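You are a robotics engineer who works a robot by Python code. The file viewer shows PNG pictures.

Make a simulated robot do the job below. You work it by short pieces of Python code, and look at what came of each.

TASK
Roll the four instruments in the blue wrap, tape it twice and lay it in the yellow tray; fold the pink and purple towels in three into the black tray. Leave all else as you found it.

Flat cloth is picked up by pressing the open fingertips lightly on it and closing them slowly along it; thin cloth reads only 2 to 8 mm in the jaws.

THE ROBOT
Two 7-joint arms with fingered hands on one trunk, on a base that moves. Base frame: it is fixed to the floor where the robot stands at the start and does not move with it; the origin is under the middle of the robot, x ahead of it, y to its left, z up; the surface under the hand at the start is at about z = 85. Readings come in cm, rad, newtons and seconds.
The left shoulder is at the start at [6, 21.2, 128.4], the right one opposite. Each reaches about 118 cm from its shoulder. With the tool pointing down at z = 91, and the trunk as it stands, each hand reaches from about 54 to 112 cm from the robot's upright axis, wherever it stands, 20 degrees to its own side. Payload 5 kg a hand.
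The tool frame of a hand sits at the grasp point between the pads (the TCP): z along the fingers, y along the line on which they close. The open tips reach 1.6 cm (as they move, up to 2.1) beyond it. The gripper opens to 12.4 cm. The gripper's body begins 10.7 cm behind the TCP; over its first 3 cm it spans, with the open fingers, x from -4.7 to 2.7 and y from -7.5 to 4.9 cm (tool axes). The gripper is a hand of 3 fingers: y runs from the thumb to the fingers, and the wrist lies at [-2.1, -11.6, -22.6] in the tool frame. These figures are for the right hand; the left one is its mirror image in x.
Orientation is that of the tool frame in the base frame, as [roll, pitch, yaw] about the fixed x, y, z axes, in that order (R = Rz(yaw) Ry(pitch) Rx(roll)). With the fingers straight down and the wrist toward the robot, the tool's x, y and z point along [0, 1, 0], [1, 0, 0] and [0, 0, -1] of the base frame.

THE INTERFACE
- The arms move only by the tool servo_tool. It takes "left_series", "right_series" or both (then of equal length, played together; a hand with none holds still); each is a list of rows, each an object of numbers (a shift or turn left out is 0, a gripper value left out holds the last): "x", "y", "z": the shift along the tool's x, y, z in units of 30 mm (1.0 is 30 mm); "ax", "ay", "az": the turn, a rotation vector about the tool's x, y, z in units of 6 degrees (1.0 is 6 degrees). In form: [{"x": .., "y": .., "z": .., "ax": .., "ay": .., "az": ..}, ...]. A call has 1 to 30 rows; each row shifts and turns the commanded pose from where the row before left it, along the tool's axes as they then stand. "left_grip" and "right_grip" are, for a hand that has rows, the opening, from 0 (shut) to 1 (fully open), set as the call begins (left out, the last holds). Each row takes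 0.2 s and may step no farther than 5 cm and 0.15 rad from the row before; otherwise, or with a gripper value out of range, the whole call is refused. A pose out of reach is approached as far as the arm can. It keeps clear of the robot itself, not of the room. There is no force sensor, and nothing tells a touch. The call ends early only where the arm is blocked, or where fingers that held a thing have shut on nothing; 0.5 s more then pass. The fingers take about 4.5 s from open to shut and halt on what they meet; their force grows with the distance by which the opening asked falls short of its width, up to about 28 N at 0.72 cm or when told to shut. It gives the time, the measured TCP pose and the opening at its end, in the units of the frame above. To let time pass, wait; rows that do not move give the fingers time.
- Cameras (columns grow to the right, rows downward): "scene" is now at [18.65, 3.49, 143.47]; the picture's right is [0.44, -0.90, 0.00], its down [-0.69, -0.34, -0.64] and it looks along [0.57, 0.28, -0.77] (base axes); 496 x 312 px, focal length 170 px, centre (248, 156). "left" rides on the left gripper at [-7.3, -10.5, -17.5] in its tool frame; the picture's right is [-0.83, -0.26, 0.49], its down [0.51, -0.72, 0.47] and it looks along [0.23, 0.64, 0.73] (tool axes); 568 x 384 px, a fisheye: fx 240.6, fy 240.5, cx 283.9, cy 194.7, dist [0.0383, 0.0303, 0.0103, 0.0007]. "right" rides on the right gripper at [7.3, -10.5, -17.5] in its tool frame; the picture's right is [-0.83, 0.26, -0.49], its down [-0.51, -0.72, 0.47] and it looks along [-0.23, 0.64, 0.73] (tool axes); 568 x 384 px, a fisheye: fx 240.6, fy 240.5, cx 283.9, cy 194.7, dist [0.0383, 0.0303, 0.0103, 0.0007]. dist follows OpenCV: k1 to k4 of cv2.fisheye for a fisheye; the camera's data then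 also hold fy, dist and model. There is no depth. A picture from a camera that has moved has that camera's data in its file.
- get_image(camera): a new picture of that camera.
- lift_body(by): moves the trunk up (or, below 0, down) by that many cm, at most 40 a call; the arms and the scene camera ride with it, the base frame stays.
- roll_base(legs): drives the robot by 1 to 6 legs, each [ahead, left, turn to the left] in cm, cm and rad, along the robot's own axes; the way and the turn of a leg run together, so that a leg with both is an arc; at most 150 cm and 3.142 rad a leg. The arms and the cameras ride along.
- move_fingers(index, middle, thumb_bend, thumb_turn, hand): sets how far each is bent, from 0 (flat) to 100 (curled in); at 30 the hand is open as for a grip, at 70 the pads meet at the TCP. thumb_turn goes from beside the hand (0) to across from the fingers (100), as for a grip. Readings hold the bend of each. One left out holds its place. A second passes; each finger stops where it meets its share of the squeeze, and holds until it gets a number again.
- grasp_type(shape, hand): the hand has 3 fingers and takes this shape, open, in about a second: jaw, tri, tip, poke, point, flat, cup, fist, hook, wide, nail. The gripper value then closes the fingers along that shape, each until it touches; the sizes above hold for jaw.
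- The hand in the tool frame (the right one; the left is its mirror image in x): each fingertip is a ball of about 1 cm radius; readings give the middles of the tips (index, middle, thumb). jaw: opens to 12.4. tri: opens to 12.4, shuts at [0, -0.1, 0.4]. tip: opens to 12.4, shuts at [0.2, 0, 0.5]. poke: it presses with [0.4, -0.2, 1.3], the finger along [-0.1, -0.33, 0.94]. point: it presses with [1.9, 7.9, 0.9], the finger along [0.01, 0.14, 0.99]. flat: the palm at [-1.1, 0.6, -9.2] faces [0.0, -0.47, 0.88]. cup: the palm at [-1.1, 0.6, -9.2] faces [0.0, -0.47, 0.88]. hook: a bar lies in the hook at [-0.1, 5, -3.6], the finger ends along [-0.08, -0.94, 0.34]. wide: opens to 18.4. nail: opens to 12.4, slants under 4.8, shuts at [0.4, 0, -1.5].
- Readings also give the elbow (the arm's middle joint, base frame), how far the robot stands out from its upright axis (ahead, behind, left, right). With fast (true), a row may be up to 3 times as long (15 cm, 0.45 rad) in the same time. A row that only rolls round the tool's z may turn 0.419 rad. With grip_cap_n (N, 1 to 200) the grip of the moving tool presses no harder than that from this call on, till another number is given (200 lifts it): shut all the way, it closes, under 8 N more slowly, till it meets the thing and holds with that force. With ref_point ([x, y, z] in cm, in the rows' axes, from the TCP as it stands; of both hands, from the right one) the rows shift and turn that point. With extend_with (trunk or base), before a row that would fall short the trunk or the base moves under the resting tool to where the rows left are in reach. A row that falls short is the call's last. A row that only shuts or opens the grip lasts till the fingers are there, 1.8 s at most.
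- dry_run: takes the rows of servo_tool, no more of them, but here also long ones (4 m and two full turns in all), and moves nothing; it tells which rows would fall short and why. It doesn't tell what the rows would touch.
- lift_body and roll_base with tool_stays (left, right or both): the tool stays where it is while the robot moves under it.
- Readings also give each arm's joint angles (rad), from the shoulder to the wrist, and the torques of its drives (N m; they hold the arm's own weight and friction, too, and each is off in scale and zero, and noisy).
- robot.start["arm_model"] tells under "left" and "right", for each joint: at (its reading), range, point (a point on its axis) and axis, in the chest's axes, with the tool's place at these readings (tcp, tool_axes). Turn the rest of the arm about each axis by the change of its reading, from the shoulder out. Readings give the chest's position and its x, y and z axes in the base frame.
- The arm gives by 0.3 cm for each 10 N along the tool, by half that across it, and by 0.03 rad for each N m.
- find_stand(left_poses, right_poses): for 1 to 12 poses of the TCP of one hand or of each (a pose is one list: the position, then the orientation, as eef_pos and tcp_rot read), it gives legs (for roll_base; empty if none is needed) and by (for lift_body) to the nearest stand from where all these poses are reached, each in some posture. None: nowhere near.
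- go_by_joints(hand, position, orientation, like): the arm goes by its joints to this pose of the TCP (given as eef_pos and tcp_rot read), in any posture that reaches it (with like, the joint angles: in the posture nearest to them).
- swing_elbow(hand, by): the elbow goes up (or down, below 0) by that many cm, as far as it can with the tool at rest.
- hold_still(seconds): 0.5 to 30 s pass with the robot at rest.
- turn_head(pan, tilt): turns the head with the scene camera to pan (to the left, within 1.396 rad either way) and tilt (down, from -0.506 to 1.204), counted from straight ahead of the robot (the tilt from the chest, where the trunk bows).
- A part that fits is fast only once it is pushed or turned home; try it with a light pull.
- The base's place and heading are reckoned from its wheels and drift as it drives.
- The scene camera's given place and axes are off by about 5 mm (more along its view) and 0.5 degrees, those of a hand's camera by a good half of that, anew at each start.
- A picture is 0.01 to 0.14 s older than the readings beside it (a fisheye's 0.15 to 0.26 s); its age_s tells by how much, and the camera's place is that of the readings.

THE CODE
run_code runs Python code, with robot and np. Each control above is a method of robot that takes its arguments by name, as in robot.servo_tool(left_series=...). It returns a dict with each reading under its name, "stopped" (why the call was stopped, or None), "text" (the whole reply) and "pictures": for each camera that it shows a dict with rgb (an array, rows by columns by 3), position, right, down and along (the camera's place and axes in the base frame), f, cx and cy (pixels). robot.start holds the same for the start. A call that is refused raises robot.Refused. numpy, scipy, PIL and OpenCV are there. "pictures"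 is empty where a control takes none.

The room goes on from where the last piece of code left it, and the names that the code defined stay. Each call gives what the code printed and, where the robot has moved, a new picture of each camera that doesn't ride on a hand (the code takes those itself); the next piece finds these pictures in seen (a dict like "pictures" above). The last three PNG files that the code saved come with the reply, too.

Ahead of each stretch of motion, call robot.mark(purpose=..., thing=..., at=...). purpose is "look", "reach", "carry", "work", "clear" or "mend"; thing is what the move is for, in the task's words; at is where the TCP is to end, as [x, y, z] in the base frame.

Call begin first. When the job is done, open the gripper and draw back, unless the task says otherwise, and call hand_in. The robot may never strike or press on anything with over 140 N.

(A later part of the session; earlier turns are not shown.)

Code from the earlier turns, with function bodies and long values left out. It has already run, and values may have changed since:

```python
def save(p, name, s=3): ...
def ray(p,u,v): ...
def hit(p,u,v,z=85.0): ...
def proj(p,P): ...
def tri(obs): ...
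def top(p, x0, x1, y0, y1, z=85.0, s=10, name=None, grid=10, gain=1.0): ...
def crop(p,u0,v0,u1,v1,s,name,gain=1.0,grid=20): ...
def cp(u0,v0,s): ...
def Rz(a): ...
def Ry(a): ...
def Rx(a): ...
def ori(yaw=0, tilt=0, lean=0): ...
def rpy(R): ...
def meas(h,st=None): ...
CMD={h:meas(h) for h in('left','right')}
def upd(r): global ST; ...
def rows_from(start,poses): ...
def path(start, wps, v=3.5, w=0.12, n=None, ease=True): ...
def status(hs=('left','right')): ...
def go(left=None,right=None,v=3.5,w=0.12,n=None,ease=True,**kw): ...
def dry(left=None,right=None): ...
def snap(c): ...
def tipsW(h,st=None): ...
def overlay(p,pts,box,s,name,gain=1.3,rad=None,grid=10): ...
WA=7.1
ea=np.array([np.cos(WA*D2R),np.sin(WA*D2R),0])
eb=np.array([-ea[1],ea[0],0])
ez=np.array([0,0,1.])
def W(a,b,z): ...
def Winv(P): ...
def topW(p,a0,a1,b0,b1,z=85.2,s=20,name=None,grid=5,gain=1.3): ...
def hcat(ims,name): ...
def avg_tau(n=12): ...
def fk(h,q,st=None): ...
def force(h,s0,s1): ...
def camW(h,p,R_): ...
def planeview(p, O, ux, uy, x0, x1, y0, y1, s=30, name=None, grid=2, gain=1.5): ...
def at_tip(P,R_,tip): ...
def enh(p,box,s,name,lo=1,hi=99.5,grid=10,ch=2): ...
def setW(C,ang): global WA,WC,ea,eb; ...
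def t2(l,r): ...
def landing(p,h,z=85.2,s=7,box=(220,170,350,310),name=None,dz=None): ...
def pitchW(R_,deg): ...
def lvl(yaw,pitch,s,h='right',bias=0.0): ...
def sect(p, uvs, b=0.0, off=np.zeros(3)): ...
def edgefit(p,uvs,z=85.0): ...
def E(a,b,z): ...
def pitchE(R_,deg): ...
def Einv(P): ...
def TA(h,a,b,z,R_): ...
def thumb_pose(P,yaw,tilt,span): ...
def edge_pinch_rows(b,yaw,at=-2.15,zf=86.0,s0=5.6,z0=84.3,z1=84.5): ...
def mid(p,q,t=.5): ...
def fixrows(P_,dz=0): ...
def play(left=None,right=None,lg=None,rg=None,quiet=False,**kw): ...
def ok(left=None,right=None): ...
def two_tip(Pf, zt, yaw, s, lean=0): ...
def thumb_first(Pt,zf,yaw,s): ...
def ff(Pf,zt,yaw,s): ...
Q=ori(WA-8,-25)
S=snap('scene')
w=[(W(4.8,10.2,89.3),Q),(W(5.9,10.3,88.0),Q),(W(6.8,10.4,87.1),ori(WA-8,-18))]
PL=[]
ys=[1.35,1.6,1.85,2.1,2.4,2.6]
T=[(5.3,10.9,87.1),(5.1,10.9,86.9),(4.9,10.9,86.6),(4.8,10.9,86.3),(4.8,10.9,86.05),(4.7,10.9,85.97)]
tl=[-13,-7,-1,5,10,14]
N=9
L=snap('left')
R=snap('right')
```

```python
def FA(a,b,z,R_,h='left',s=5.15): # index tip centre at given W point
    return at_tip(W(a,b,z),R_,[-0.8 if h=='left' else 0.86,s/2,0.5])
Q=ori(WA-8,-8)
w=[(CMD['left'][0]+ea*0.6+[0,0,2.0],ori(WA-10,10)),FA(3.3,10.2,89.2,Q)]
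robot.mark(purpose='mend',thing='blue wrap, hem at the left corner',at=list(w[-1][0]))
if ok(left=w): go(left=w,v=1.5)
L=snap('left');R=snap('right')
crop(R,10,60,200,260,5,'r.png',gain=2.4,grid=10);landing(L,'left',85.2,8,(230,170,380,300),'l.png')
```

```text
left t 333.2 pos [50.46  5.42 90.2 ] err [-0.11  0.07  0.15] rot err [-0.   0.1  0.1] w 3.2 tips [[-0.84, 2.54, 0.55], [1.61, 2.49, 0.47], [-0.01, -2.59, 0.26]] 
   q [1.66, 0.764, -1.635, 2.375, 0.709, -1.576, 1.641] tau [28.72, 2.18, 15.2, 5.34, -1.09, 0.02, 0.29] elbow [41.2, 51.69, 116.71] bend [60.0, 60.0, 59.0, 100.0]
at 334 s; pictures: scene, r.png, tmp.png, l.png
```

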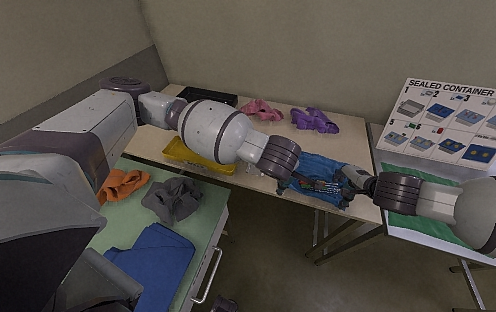

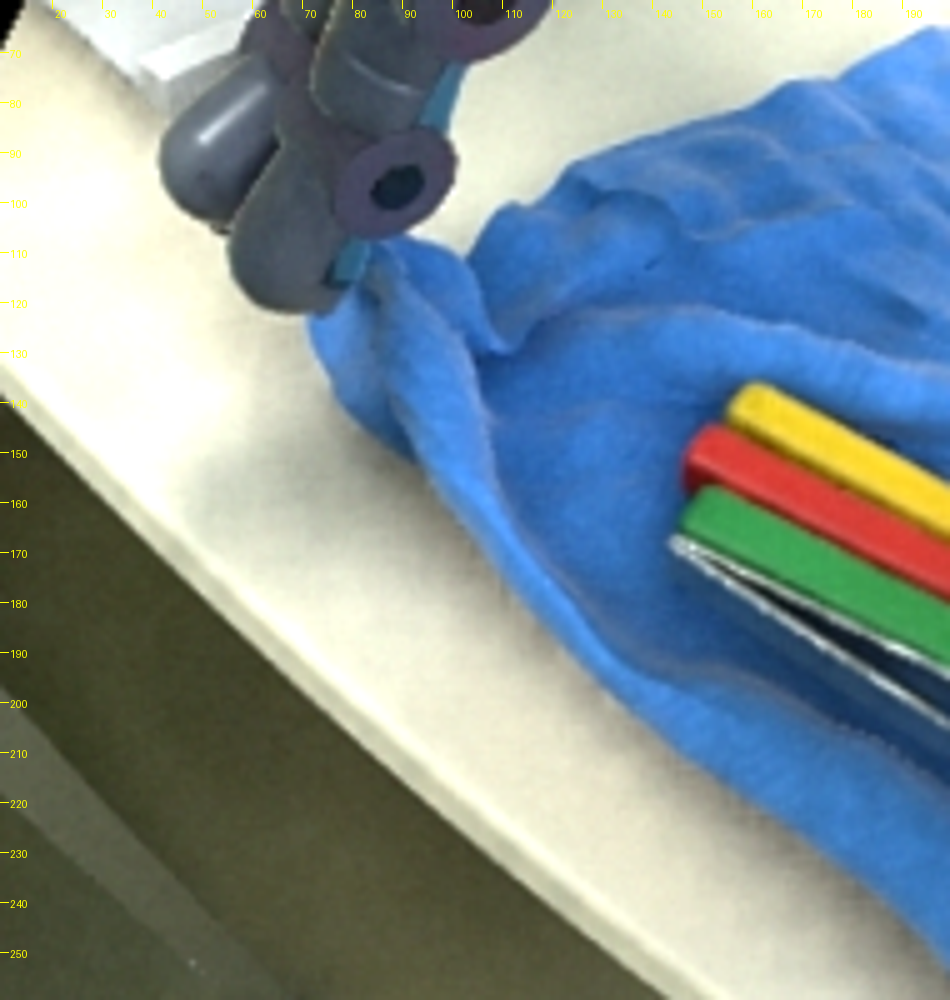

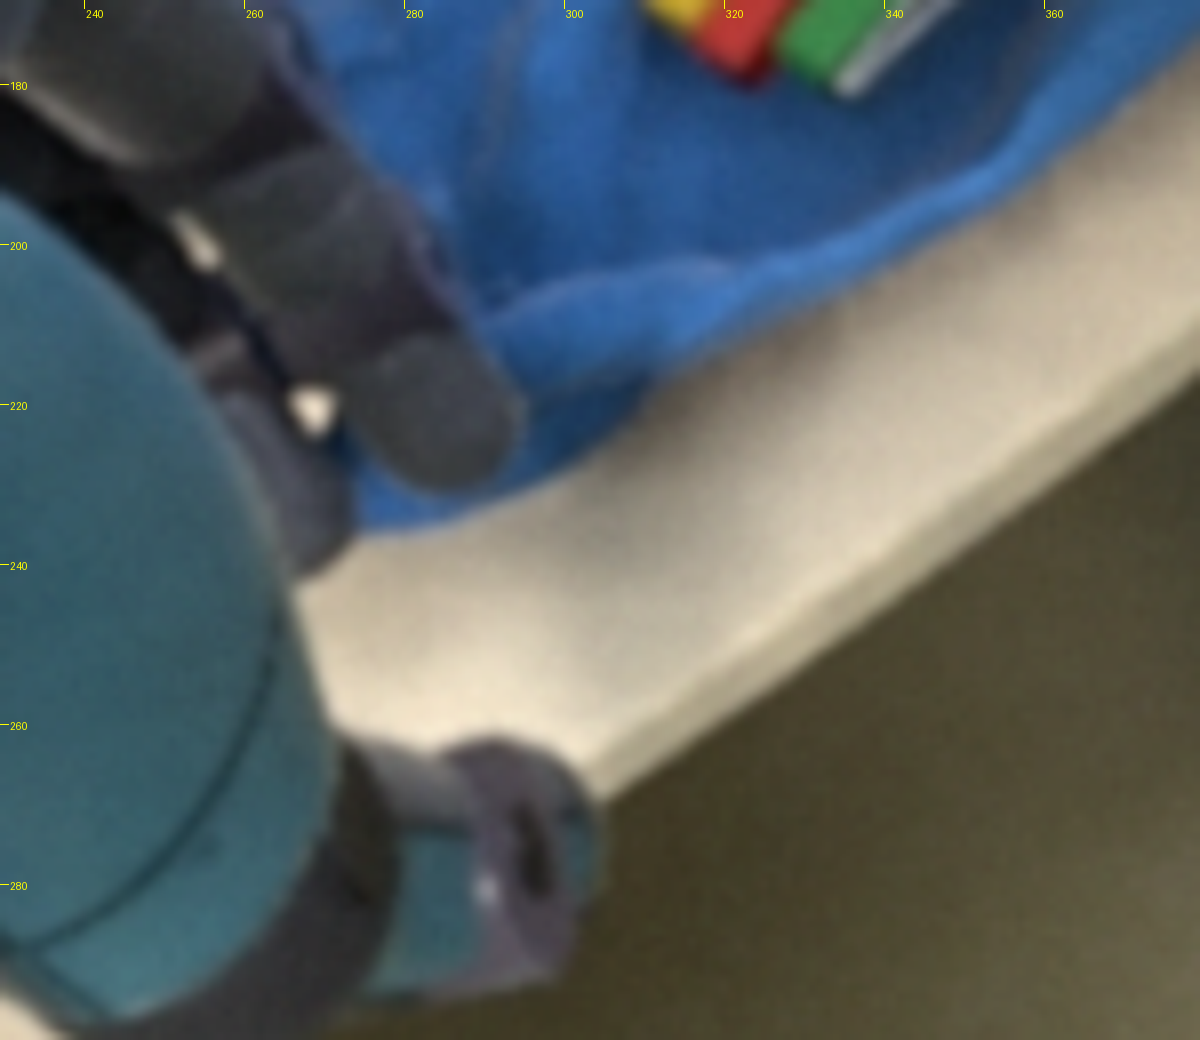

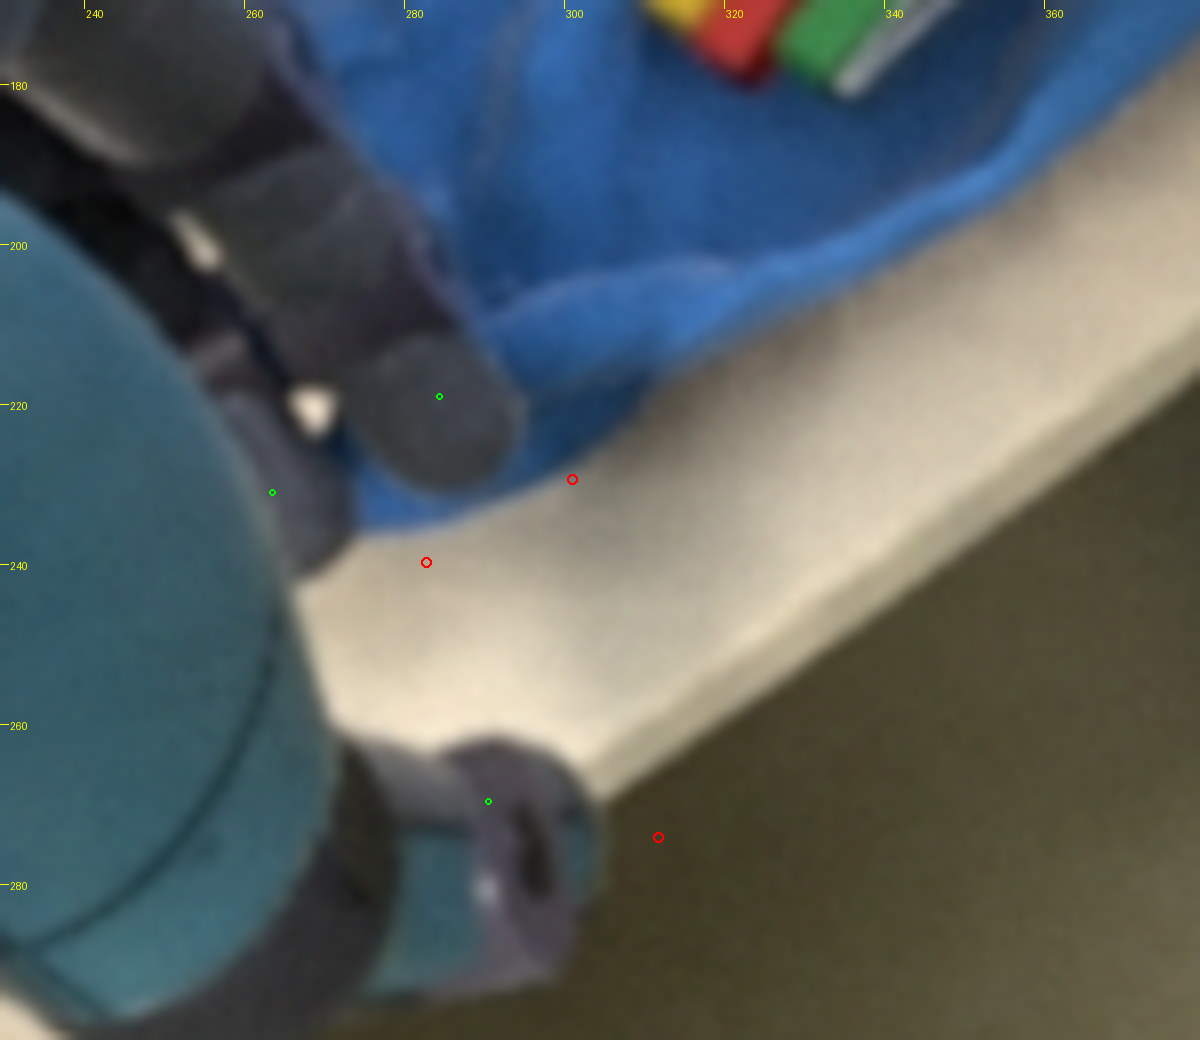

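```python
Q=ori(WA-15,-9)
w=[FA(3.6,10.3,87.3,Q),FA(4.45,10.3,86.8,Q),FA(4.5,10.3,85.92,Q)]
robot.mark(purpose='mend',thing='blue wrap, hem at the left corner',at=list(FA(0.4,10.3,85.92,Q)[0]))
go(left=w,v=0.9)
print([Winv(t).round(2) for t in tipsW('left')])
L=snap('left');R=snap('right')
crop(R,10,60,200,260,5,'r.png',gain=2.4,grid=10);landing(L,'left',85.2,8,(230,170,380,300),'l.png')
```

```text
left t 335.5 pos [51.74  6.02 86.94] err [-0.13  0.09  0.12] rot err [0.  0.1 0.4] w 3.2 tips [[-0.84, 2.54, 0.55], [1.61, 2.49, 0.47], [-0.01, -2.59, 0.26]] 
   q [1.63, 0.794, -1.662, 2.314, 0.679, -1.442, 1.494] tau [29.71, 3.62, 15.44, 5.01, -0.92, 0.23, 0.2] elbow [39.91, 52.78, 115.89] bend [60.0, 60.0, 59.0, 100.0]
[array([ 4.34, 10.4 , 85.99]), array([ 4.92, 12.78, 86.08]), array([-0.3 , 12.47, 87.09])]
at 336 s; pictures: scene, r.png, tmp.png, l.png
```

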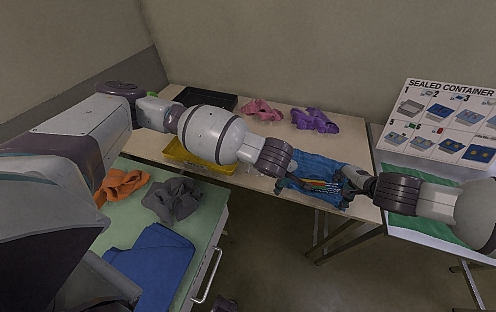

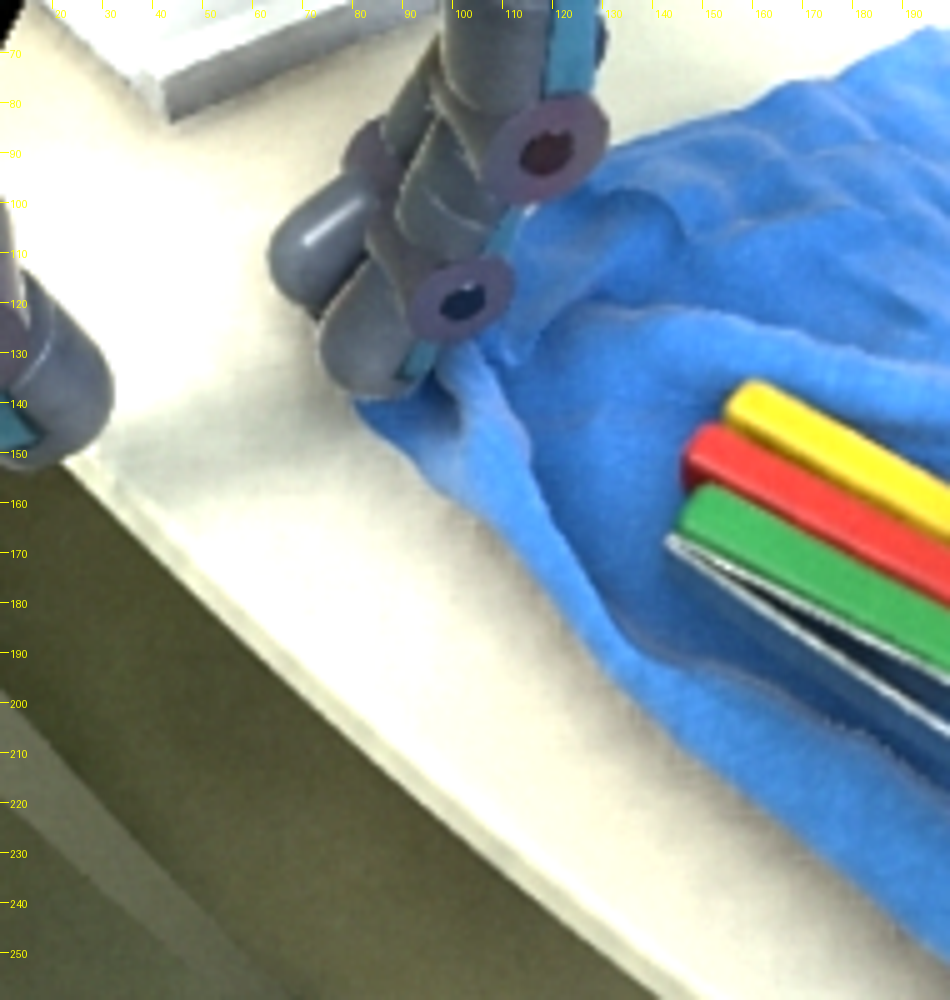

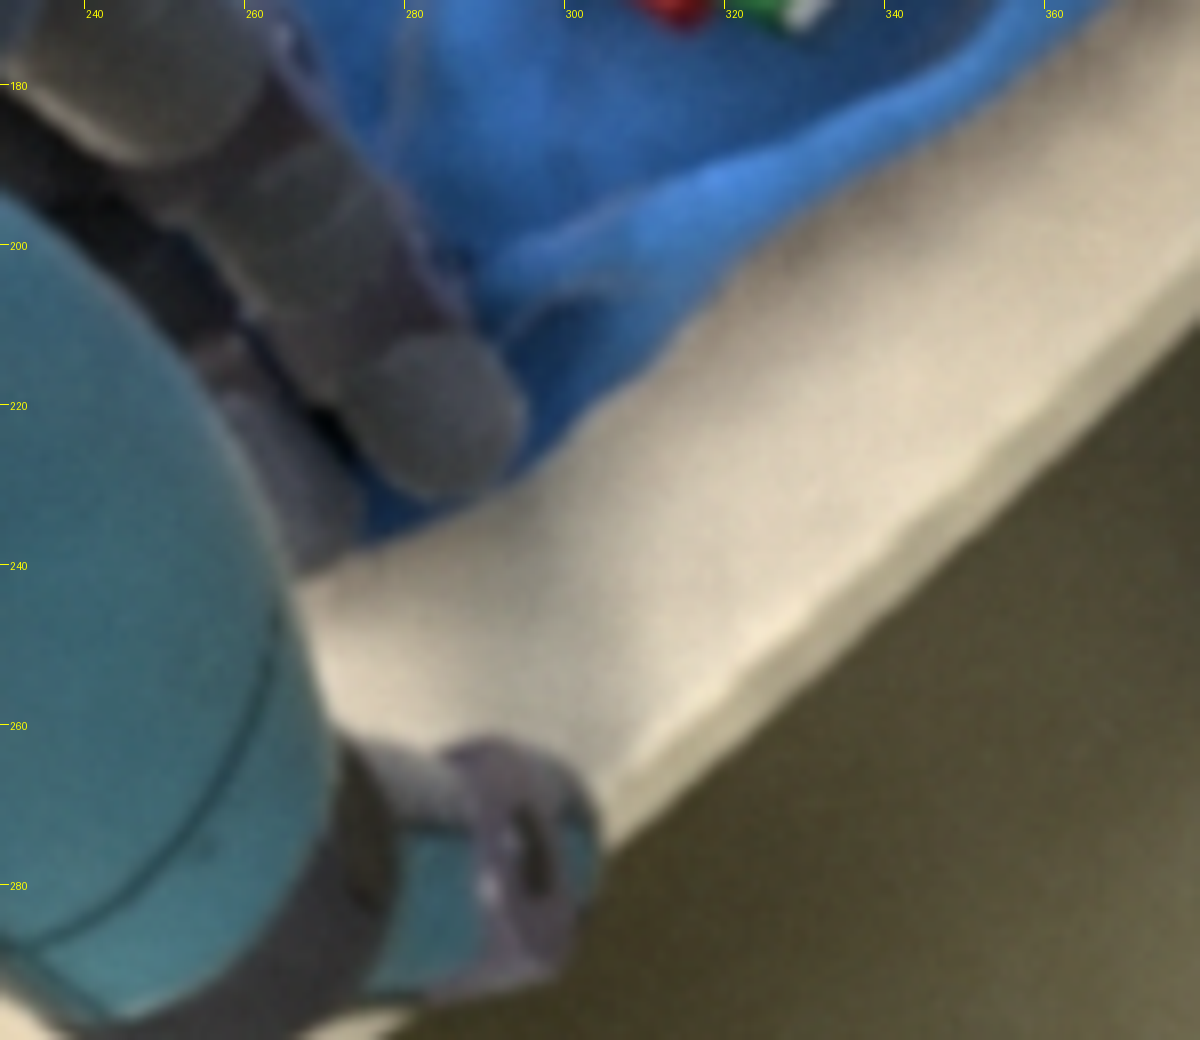

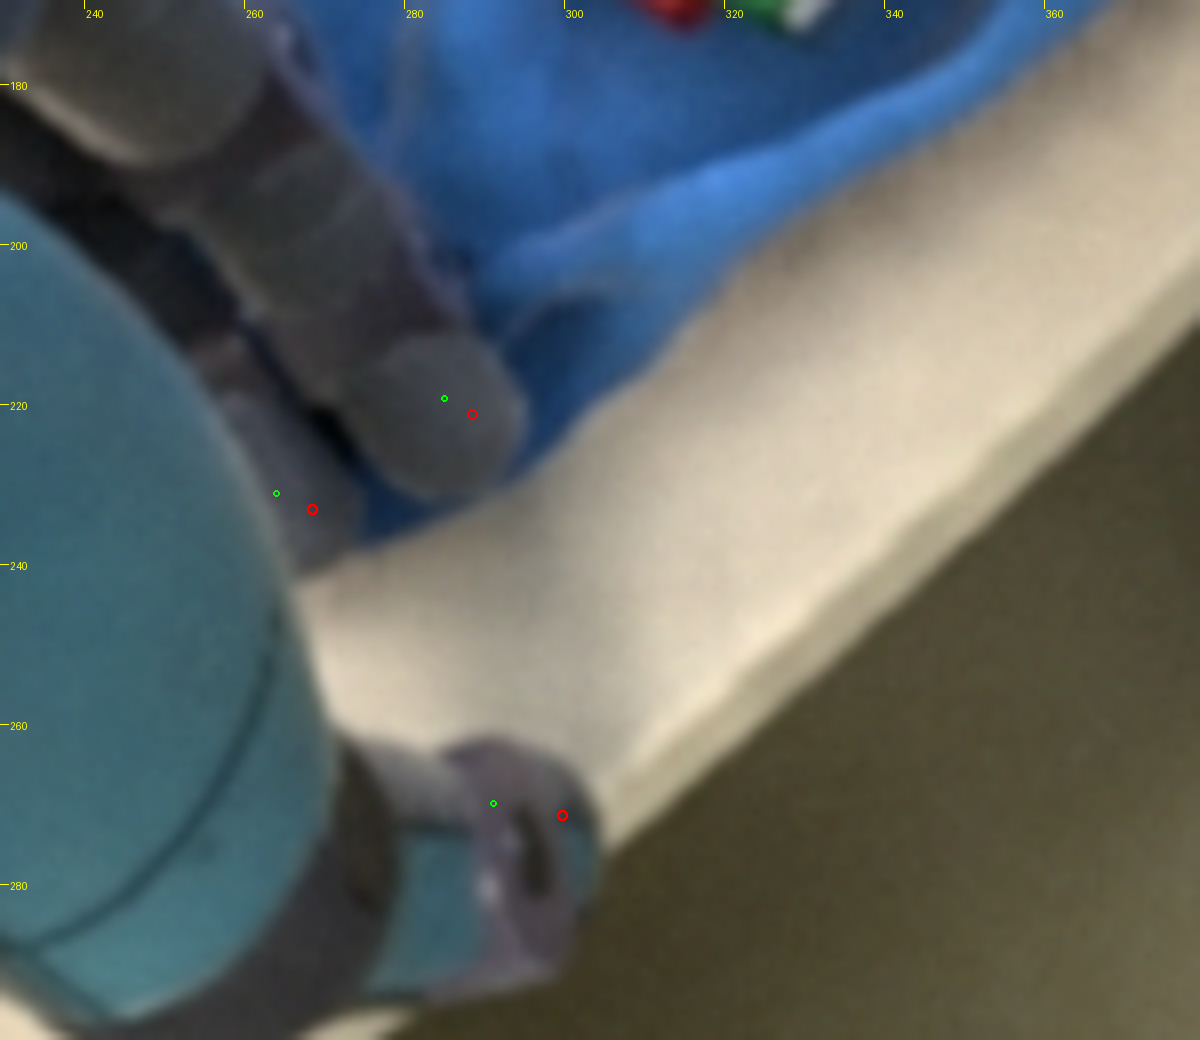

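```python
w=[FA(4.45,10.3,85.75,Q),FA(0.45,10.5,85.75,ori(WA-8,-7))]
if ok(left=w): go(left=w,v=0.7)
print([Winv(t).round(2) for t in tipsW('left')])
L=snap('left');R=snap('right')
hcat([topW(L,-5,30,-20,20,85.4,18,gain=1.6),topW(R,-5,30,-20,20,85.4,18,gain=1.6)],'t.png')
crop(R,0,60,280,330,4,'r.png',gain=2.2,grid=10);crop(L,230,90,480,300,5,'l.png',gain=2.0)
```

```text
left t 337.8 pos [47.66  5.3  86.84] err [-0.03  0.07  0.28] rot err [-0.2 -0.4  0.3] w 3.17 tips [[-0.84, 2.54, 0.55], [1.61, 2.49, 0.47], [-0.01, -2.59, 0.26]] 
   q [1.581, 0.761, -1.679, 2.412, 0.572, -1.597, 1.693] tau [25.67, 4.27, 11.45, 4.13, -0.36, -0.05, 0.01] elbow [40.19, 51.6, 113.71] bend [60.0, 60.0, 60.0, 100.0]
[array([ 0.4 , 10.55, 86.  ]), array([ 0.68, 12.98, 86.08]), array([-4.51, 12.05, 86.88])]
at 338 s; pictures: scene, t.png, r.png, l.png
```

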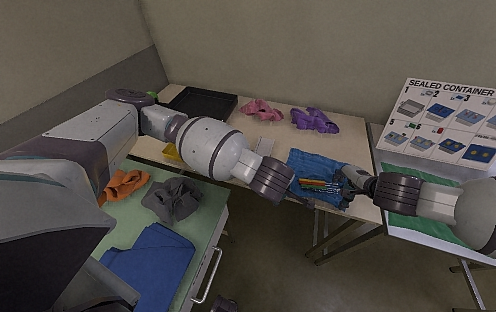

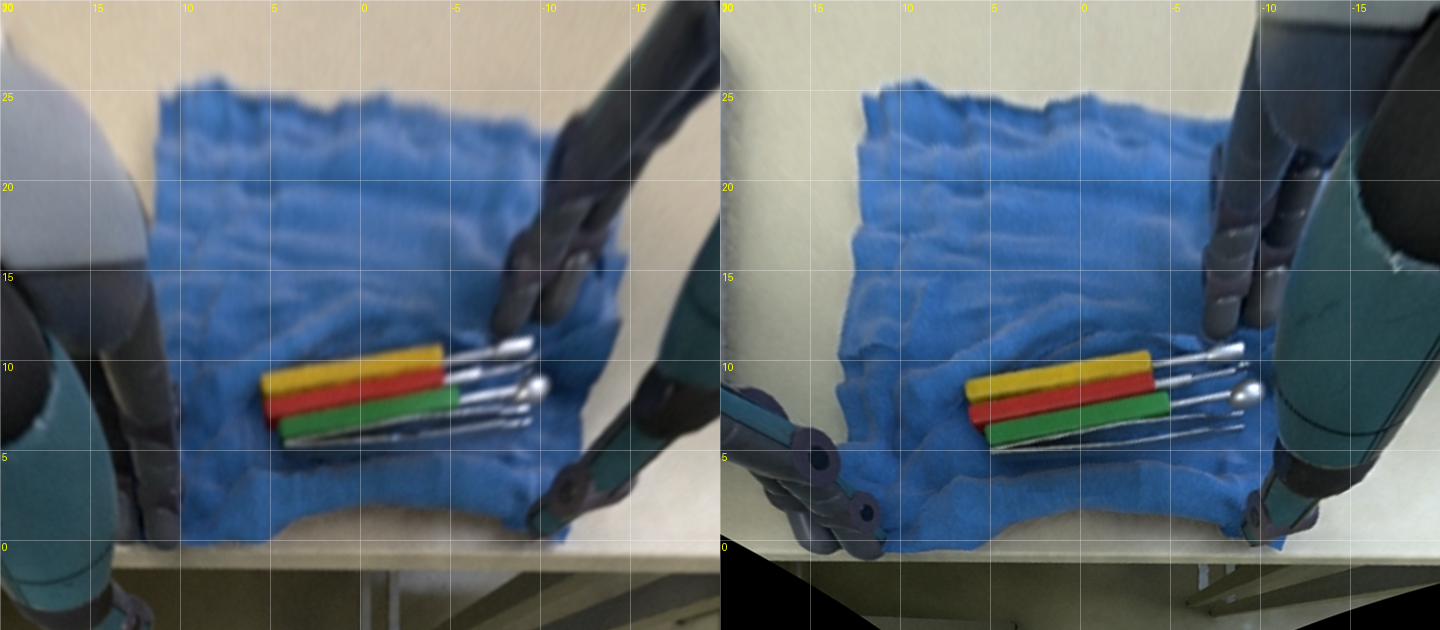

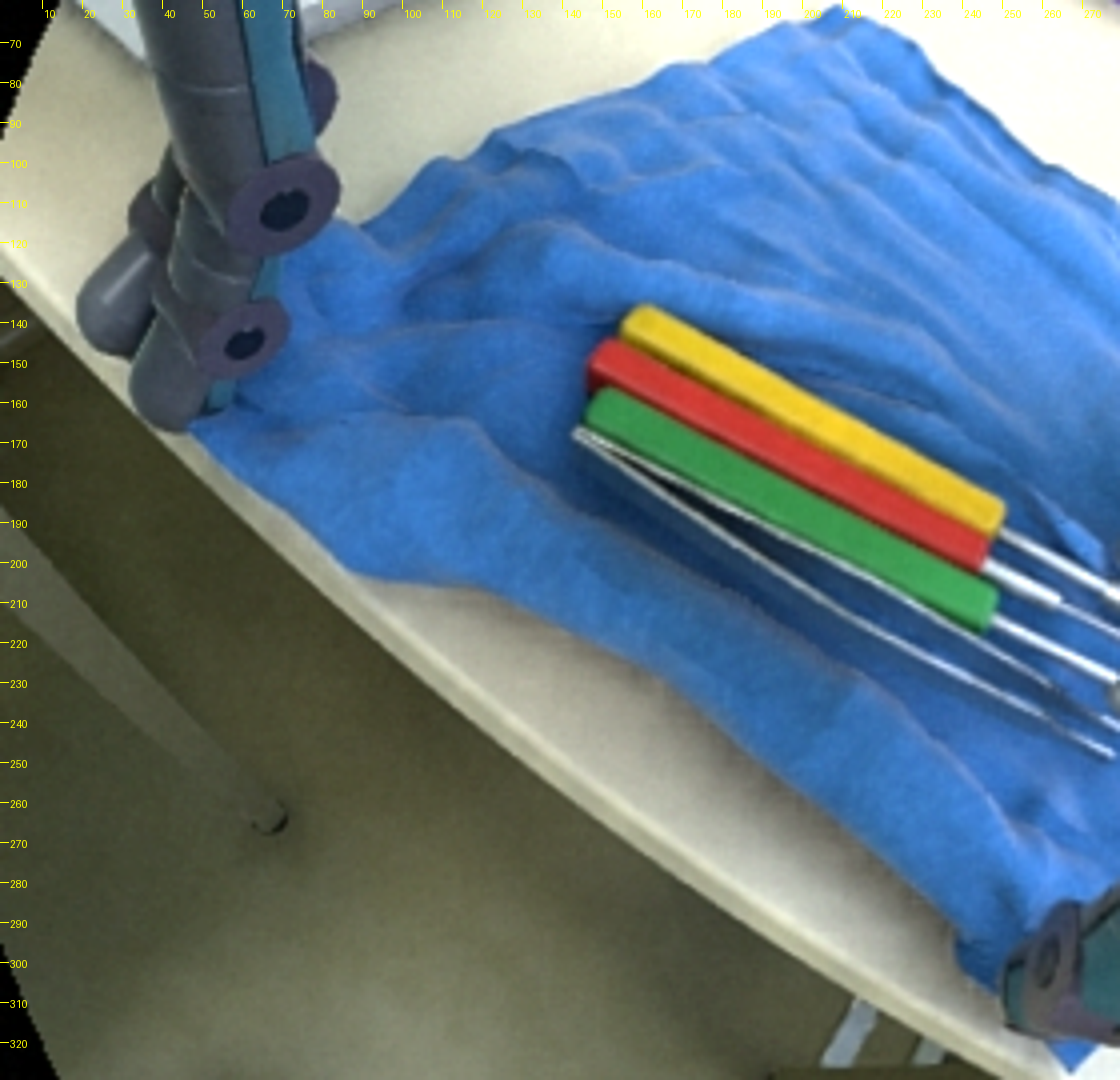

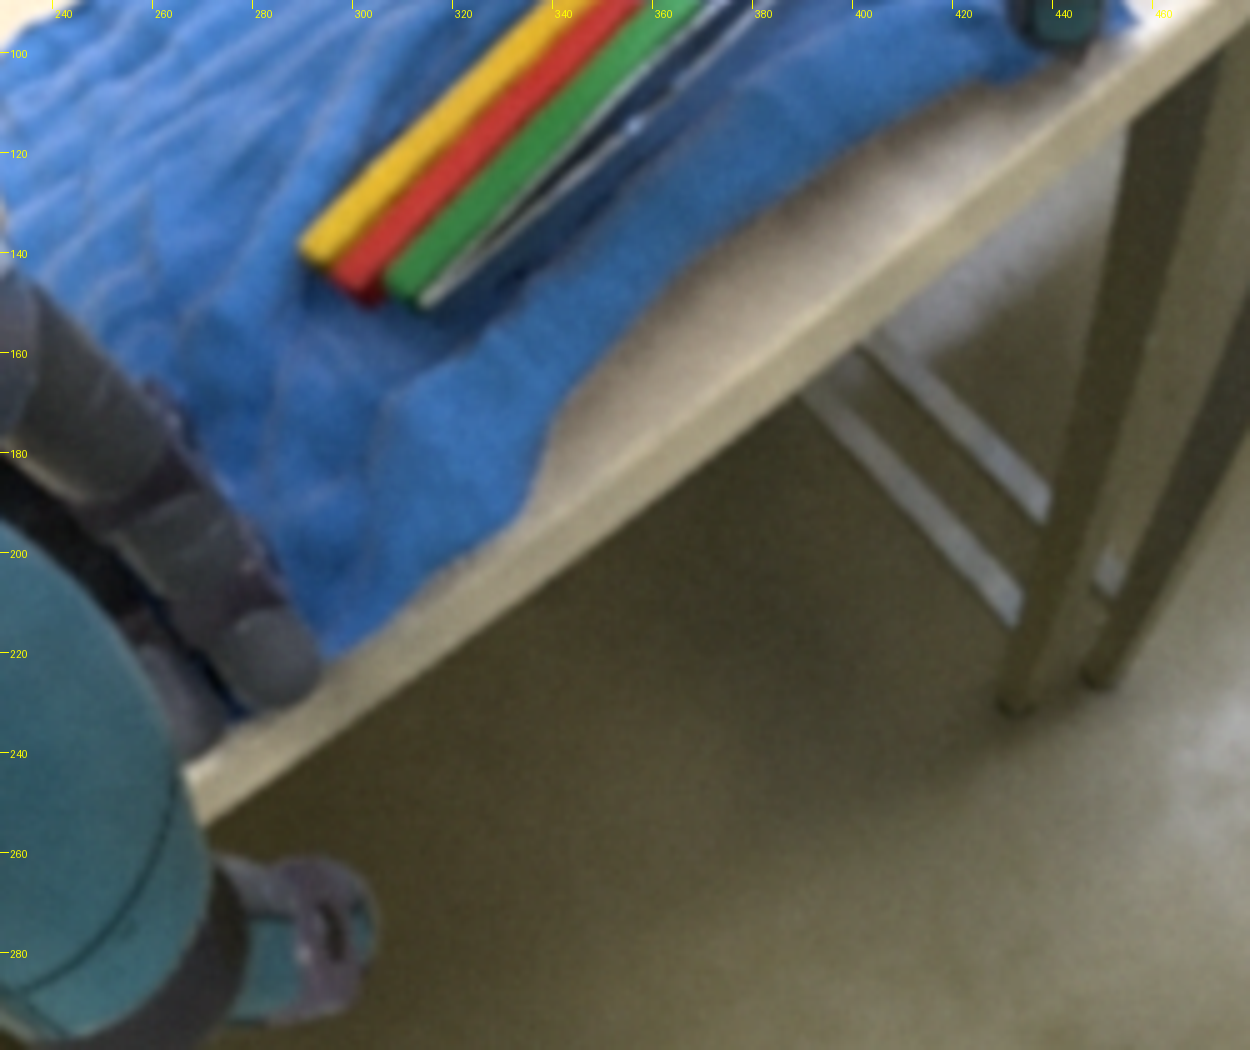

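```python
PL=edge_pinch_rows(11.0,WA-20,at=-2.15,zf=86.05,s0=5.05,z0=84.35,z1=84.55)
PR=edge_pinch_rows(-10.0,WA+20,at=-2.1,zf=85.95,s0=5.05,z0=84.3,z1=84.45)
up=lambda P,dz,da=0:(P[0]+np.array([0,0,dz])+ea*da,P[1])
wl=[up(CMD['left'],1.6,0.5),up(mid(CMD['left'],PL[0],0.7),2.0,0.3),up(PL[0],0.9,-0.1)]
wr=[up(CMD['right'],2.2),up(mid(CMD['right'],PR[0],0.6),3.0,0.3),up(PR[0],0.9,-0.1)]
robot.mark(purpose='reach',thing='blue wrap, near corners',at=list(PR[0][0]))
if ok(wl,wr):
    go(left=[wl[0]],right=[wr[0]],v=1.2,quiet=True)
    go(left=wl[1:],right=wr[1:],n=14,lg=0.24,rg=0.24)
print([Winv(t).round(2) for t in tipsW('left')],[Winv(t).round(2) for t in tipsW('right')])
L=snap('left');R=snap('right')
hcat([landing(L,'left',85.2,5,(230,150,380,310)),landing(R,'right',85.2,5,(188,150,338,310))],'t.png');save(R,'r.png',2)
```

```text
left t 342.4 pos [49.56  4.17 86.66] err [-0.11  0.08  0.14] rot err [0.  0.1 0.1] w 3.09 tips [[-0.86, 2.42, 0.48], [1.61, 2.49, 0.47], [-0.01, -2.59, 0.26]] 
   q [1.508, 0.803, -1.895, 2.473, -0.178, -1.508, 1.676] tau [24.56, 4.96, 11.36, 8.97, -1.63, -0.23, 0.2] elbow [37.39, 53.2, 111.2] bend [61.0, 60.0, 60.0, 100.0]
right t 342.4 pos [ 52.8  -15.27  86.44] err [ 0.19 -0.14 -0.  ] rot err [ 0.2  0.1 -0.4] w 3.06 tips [[0.79, 2.4, 0.43], [-1.59, 2.36, 0.5], [-0.03, -2.63, 0.28]] 
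   q [1.801, 1.185, -2.129, 2.402, -0.218, -0.782, 1.606] tau [24.28, 2.2, 13.63, 9.81, -1.39, 0.13, 0.41] elbow [26.2, -64.39, 122.81] bend [61.0, 61.0, 60.0, 100.0]
[array([ 1.77,  8.68, 87.1 ]), array([ 2.67, 10.98, 87.13]), array([-2.4 , 11.09, 85.47])] [array([ 2.11, -7.84, 86.9 ]), array([  2.89, -10.09,  86.81]), array([ -2.1 , -10.21,  85.24])]
at 342 s; pictures: scene, tmp.png, t.png, r.png
```

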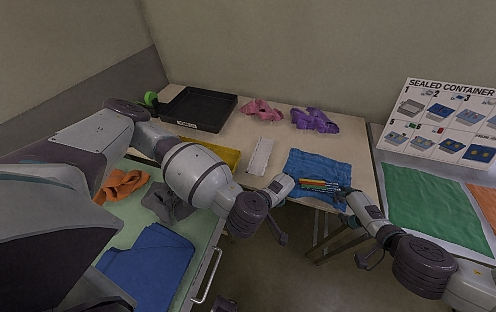

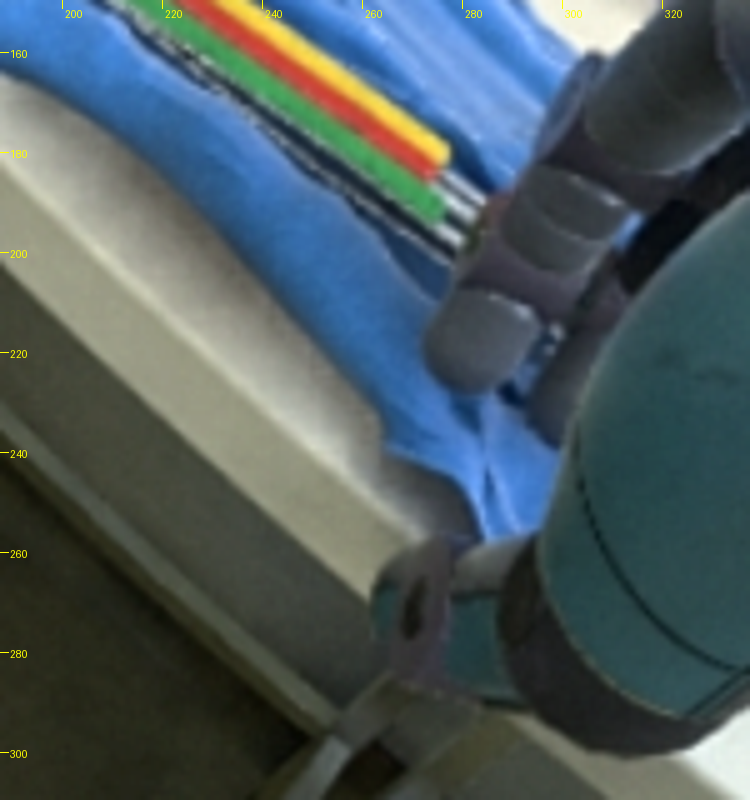

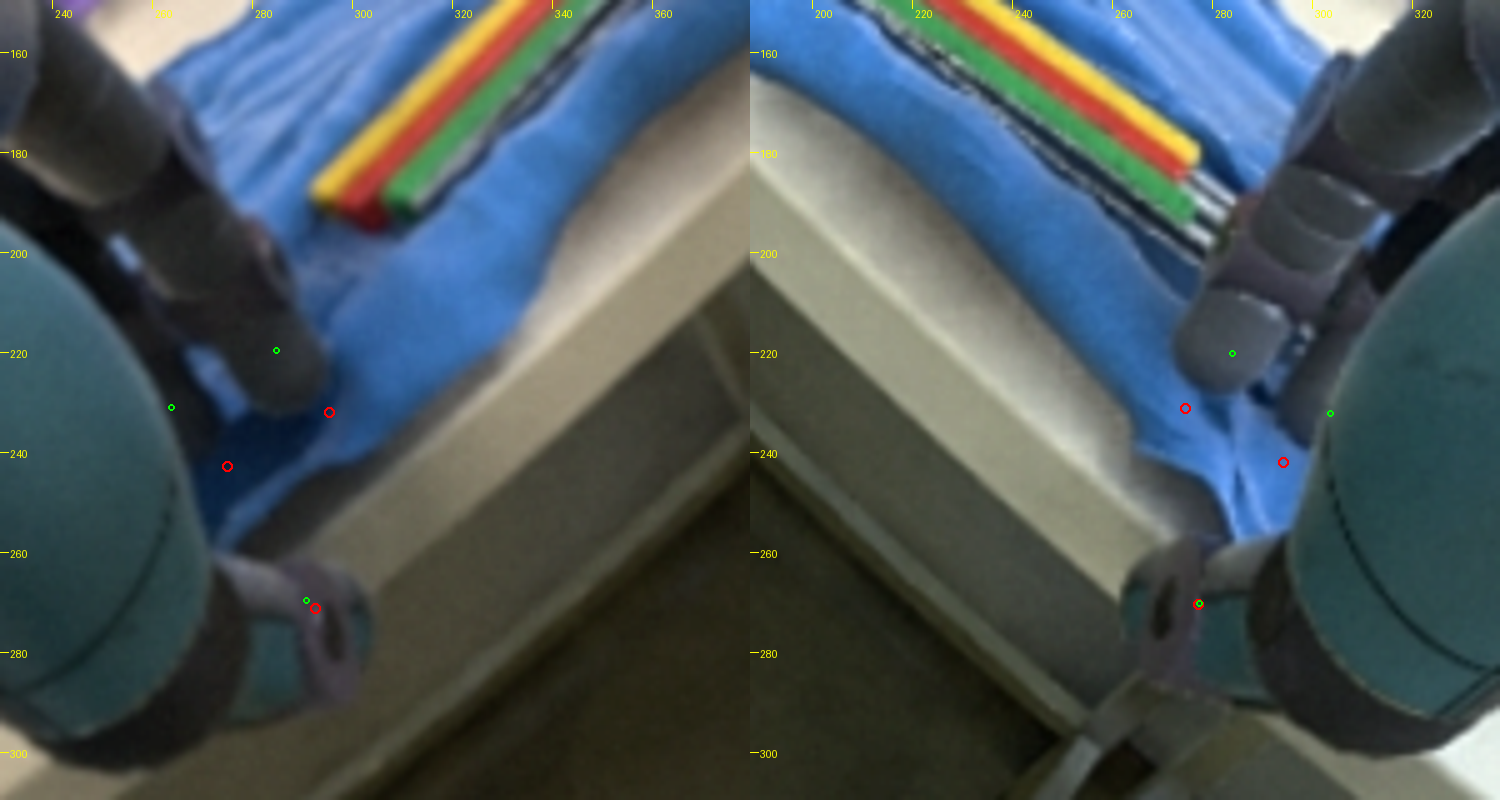

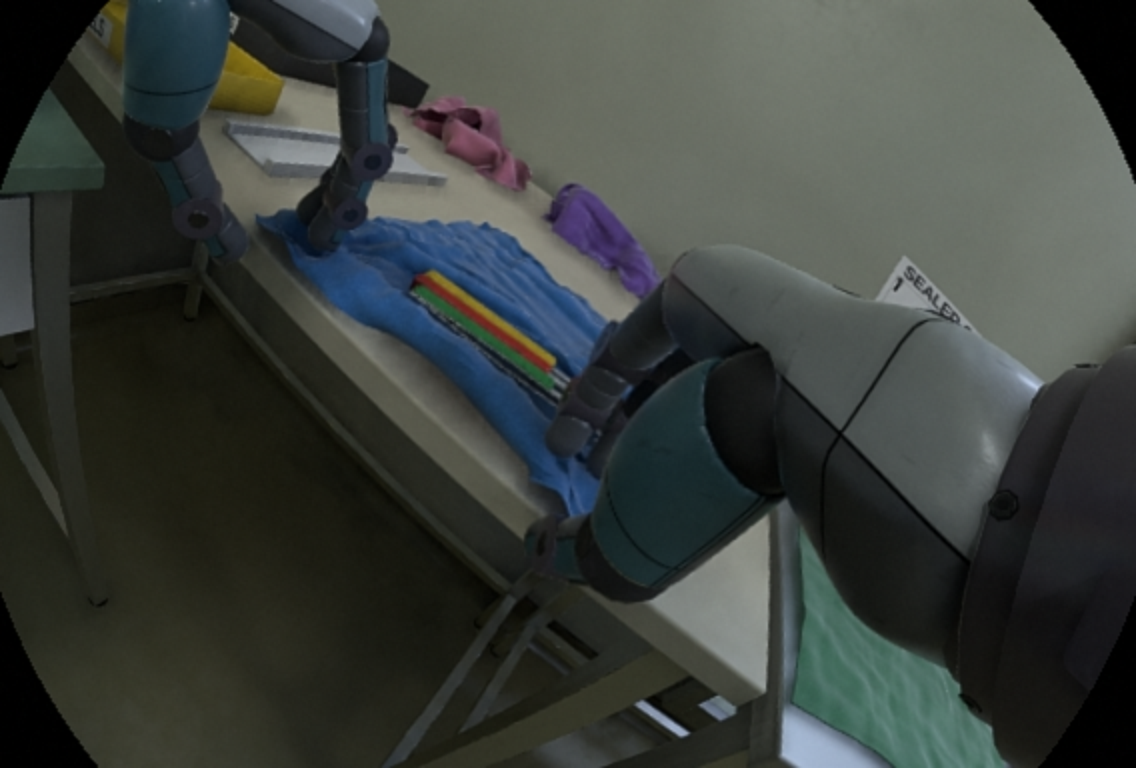

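```python
FL=fixrows(PL,-0.14);FR=fixrows(PR,-0.12)
l0=up(PL[0],-0.14);r0=up(PR[0],-0.12)
print(len(FL),len(FR))
robot.mark(purpose='reach',thing='blue wrap, near corners',at=list(FR[-1][0]))
if ok([l0]+FL,[r0]+FR):
    go(left=[l0],right=[r0],n=3,quiet=True)
    play(FL,FR,lg=0,rg=0,grip_cap_n=20)
print([Winv(t).round(2) for t in tipsW('left')],[Winv(t).round(2) for t in tipsW('right')])
L=snap('left');R=snap('right');S=snap('scene')
save(L,'l.png',2);save(R,'r.png',2);crop(S,260,135,380,225,9,'s.png',gain=1.6,grid=10)
```

```text
6 6
left t 344.9 pos [48.09  4.55 85.78] err [-0.05  0.11  0.28] rot err [-0.1 -0.3  0.1] w 0.0 tips [[-0.88, 0.43, 0.46], [1.63, 0.92, 0.54], [0.09, -1.07, 0.44]] 
   q [1.354, 0.789, -2.066, 2.388, -0.855, -1.607, 1.796] tau [19.73, 7.55, 7.1, 10.39, -0.94, -0.36, 0.38] elbow [34.29, 52.9, 106.1] bend [70.0, 70.0, 70.0, 100.0]
right t 344.9 pos [ 51.35 -16.08  85.4 ] err [ 0.11 -0.17 -0.02] rot err [ 0.2 -0.3 -0.4] w 0.45 tips [[0.76, 1.11, 0.53], [-1.58, 1.31, 0.49], [-0.02, -1.14, 0.32]] 
   q [1.428, 1.234, -2.026, 2.309, -1.127, -0.901, 2.114] tau [19.22, 10.23, 9.73, 13.07, -1.49, -0.6, 0.3] elbow [21.29, -65.31, 117.2] bend [69.0, 68.0, 69.0, 100.0]
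[array([-1.32,  9.87, 85.76]), array([-0.09, 12.09, 86.05]), array([-2.01, 11.15, 84.71])] [array([-0.6 , -8.87, 85.81]), array([  0.29, -11.04,  85.98]), array([ -1.98, -10.19,  84.37])]
at 346 s; pictures: scene, l.png, r.png, s.png
```

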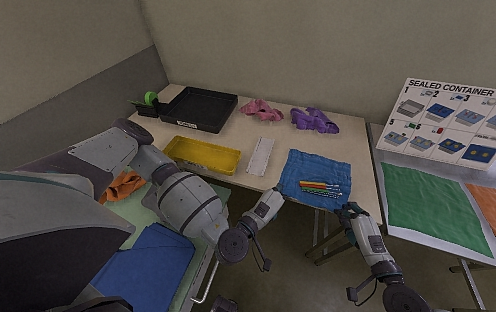

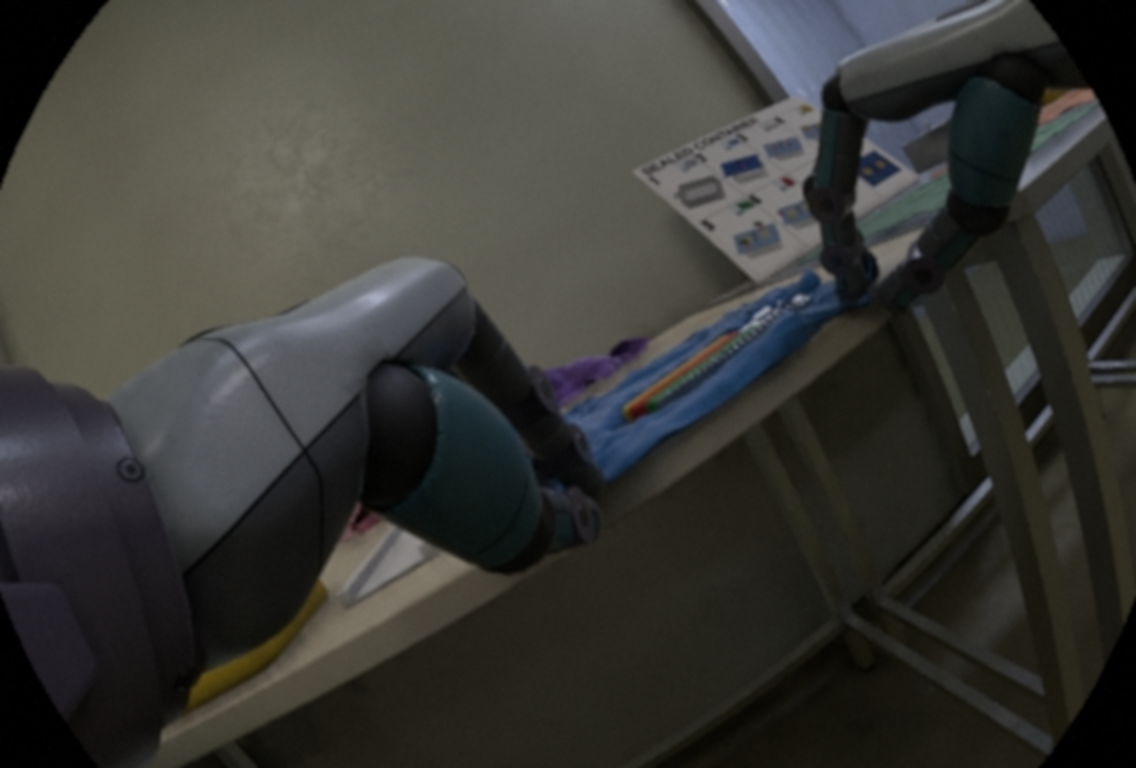

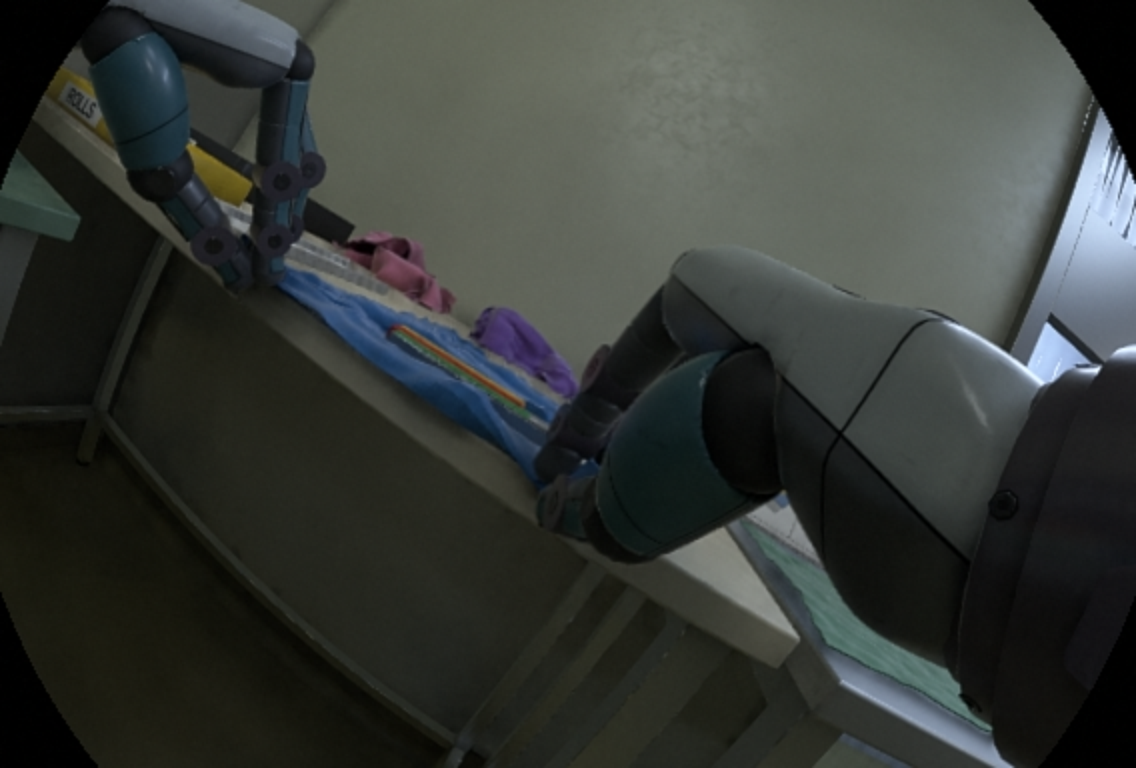

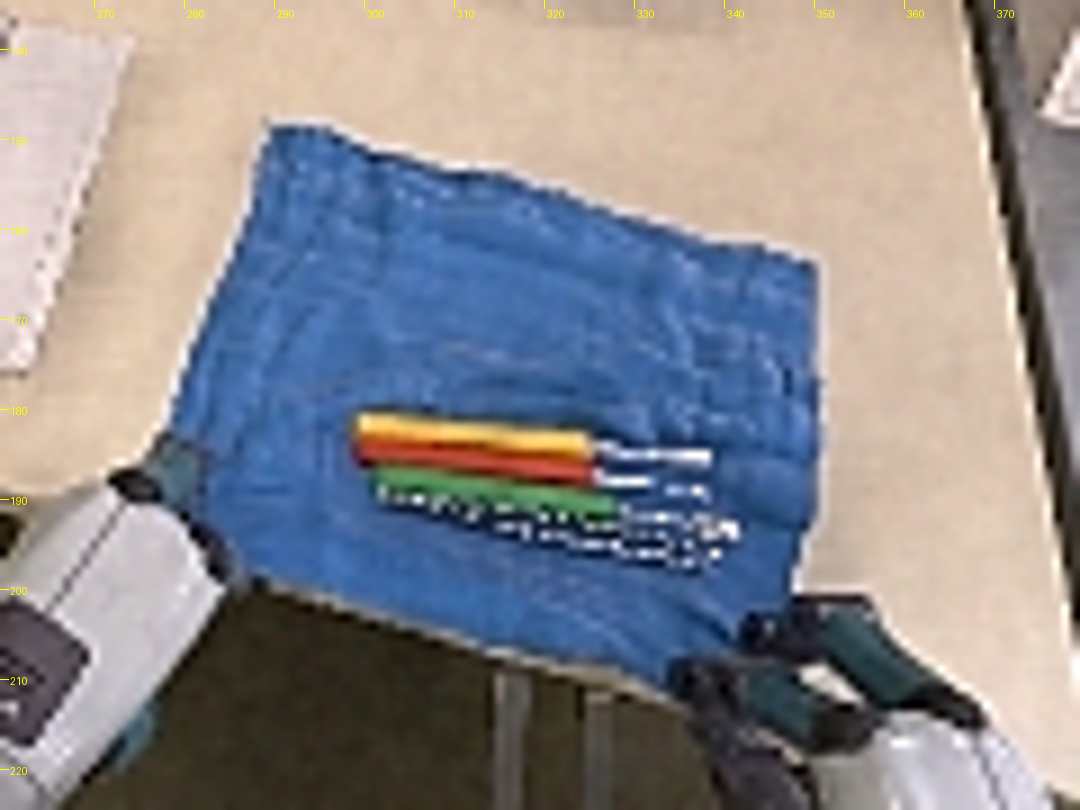

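```python
crop(L,390,100,490,180,10,'l.png',gain=3.0,grid=10);crop(R,85,90,185,170,10,'r.png',gain=3.0,grid=10);crop(R,235,190,335,280,10,'r2.png',gain=3.0,grid=10)
```

```text
at 346 s; pictures: l.png, r.png, r2.png
```

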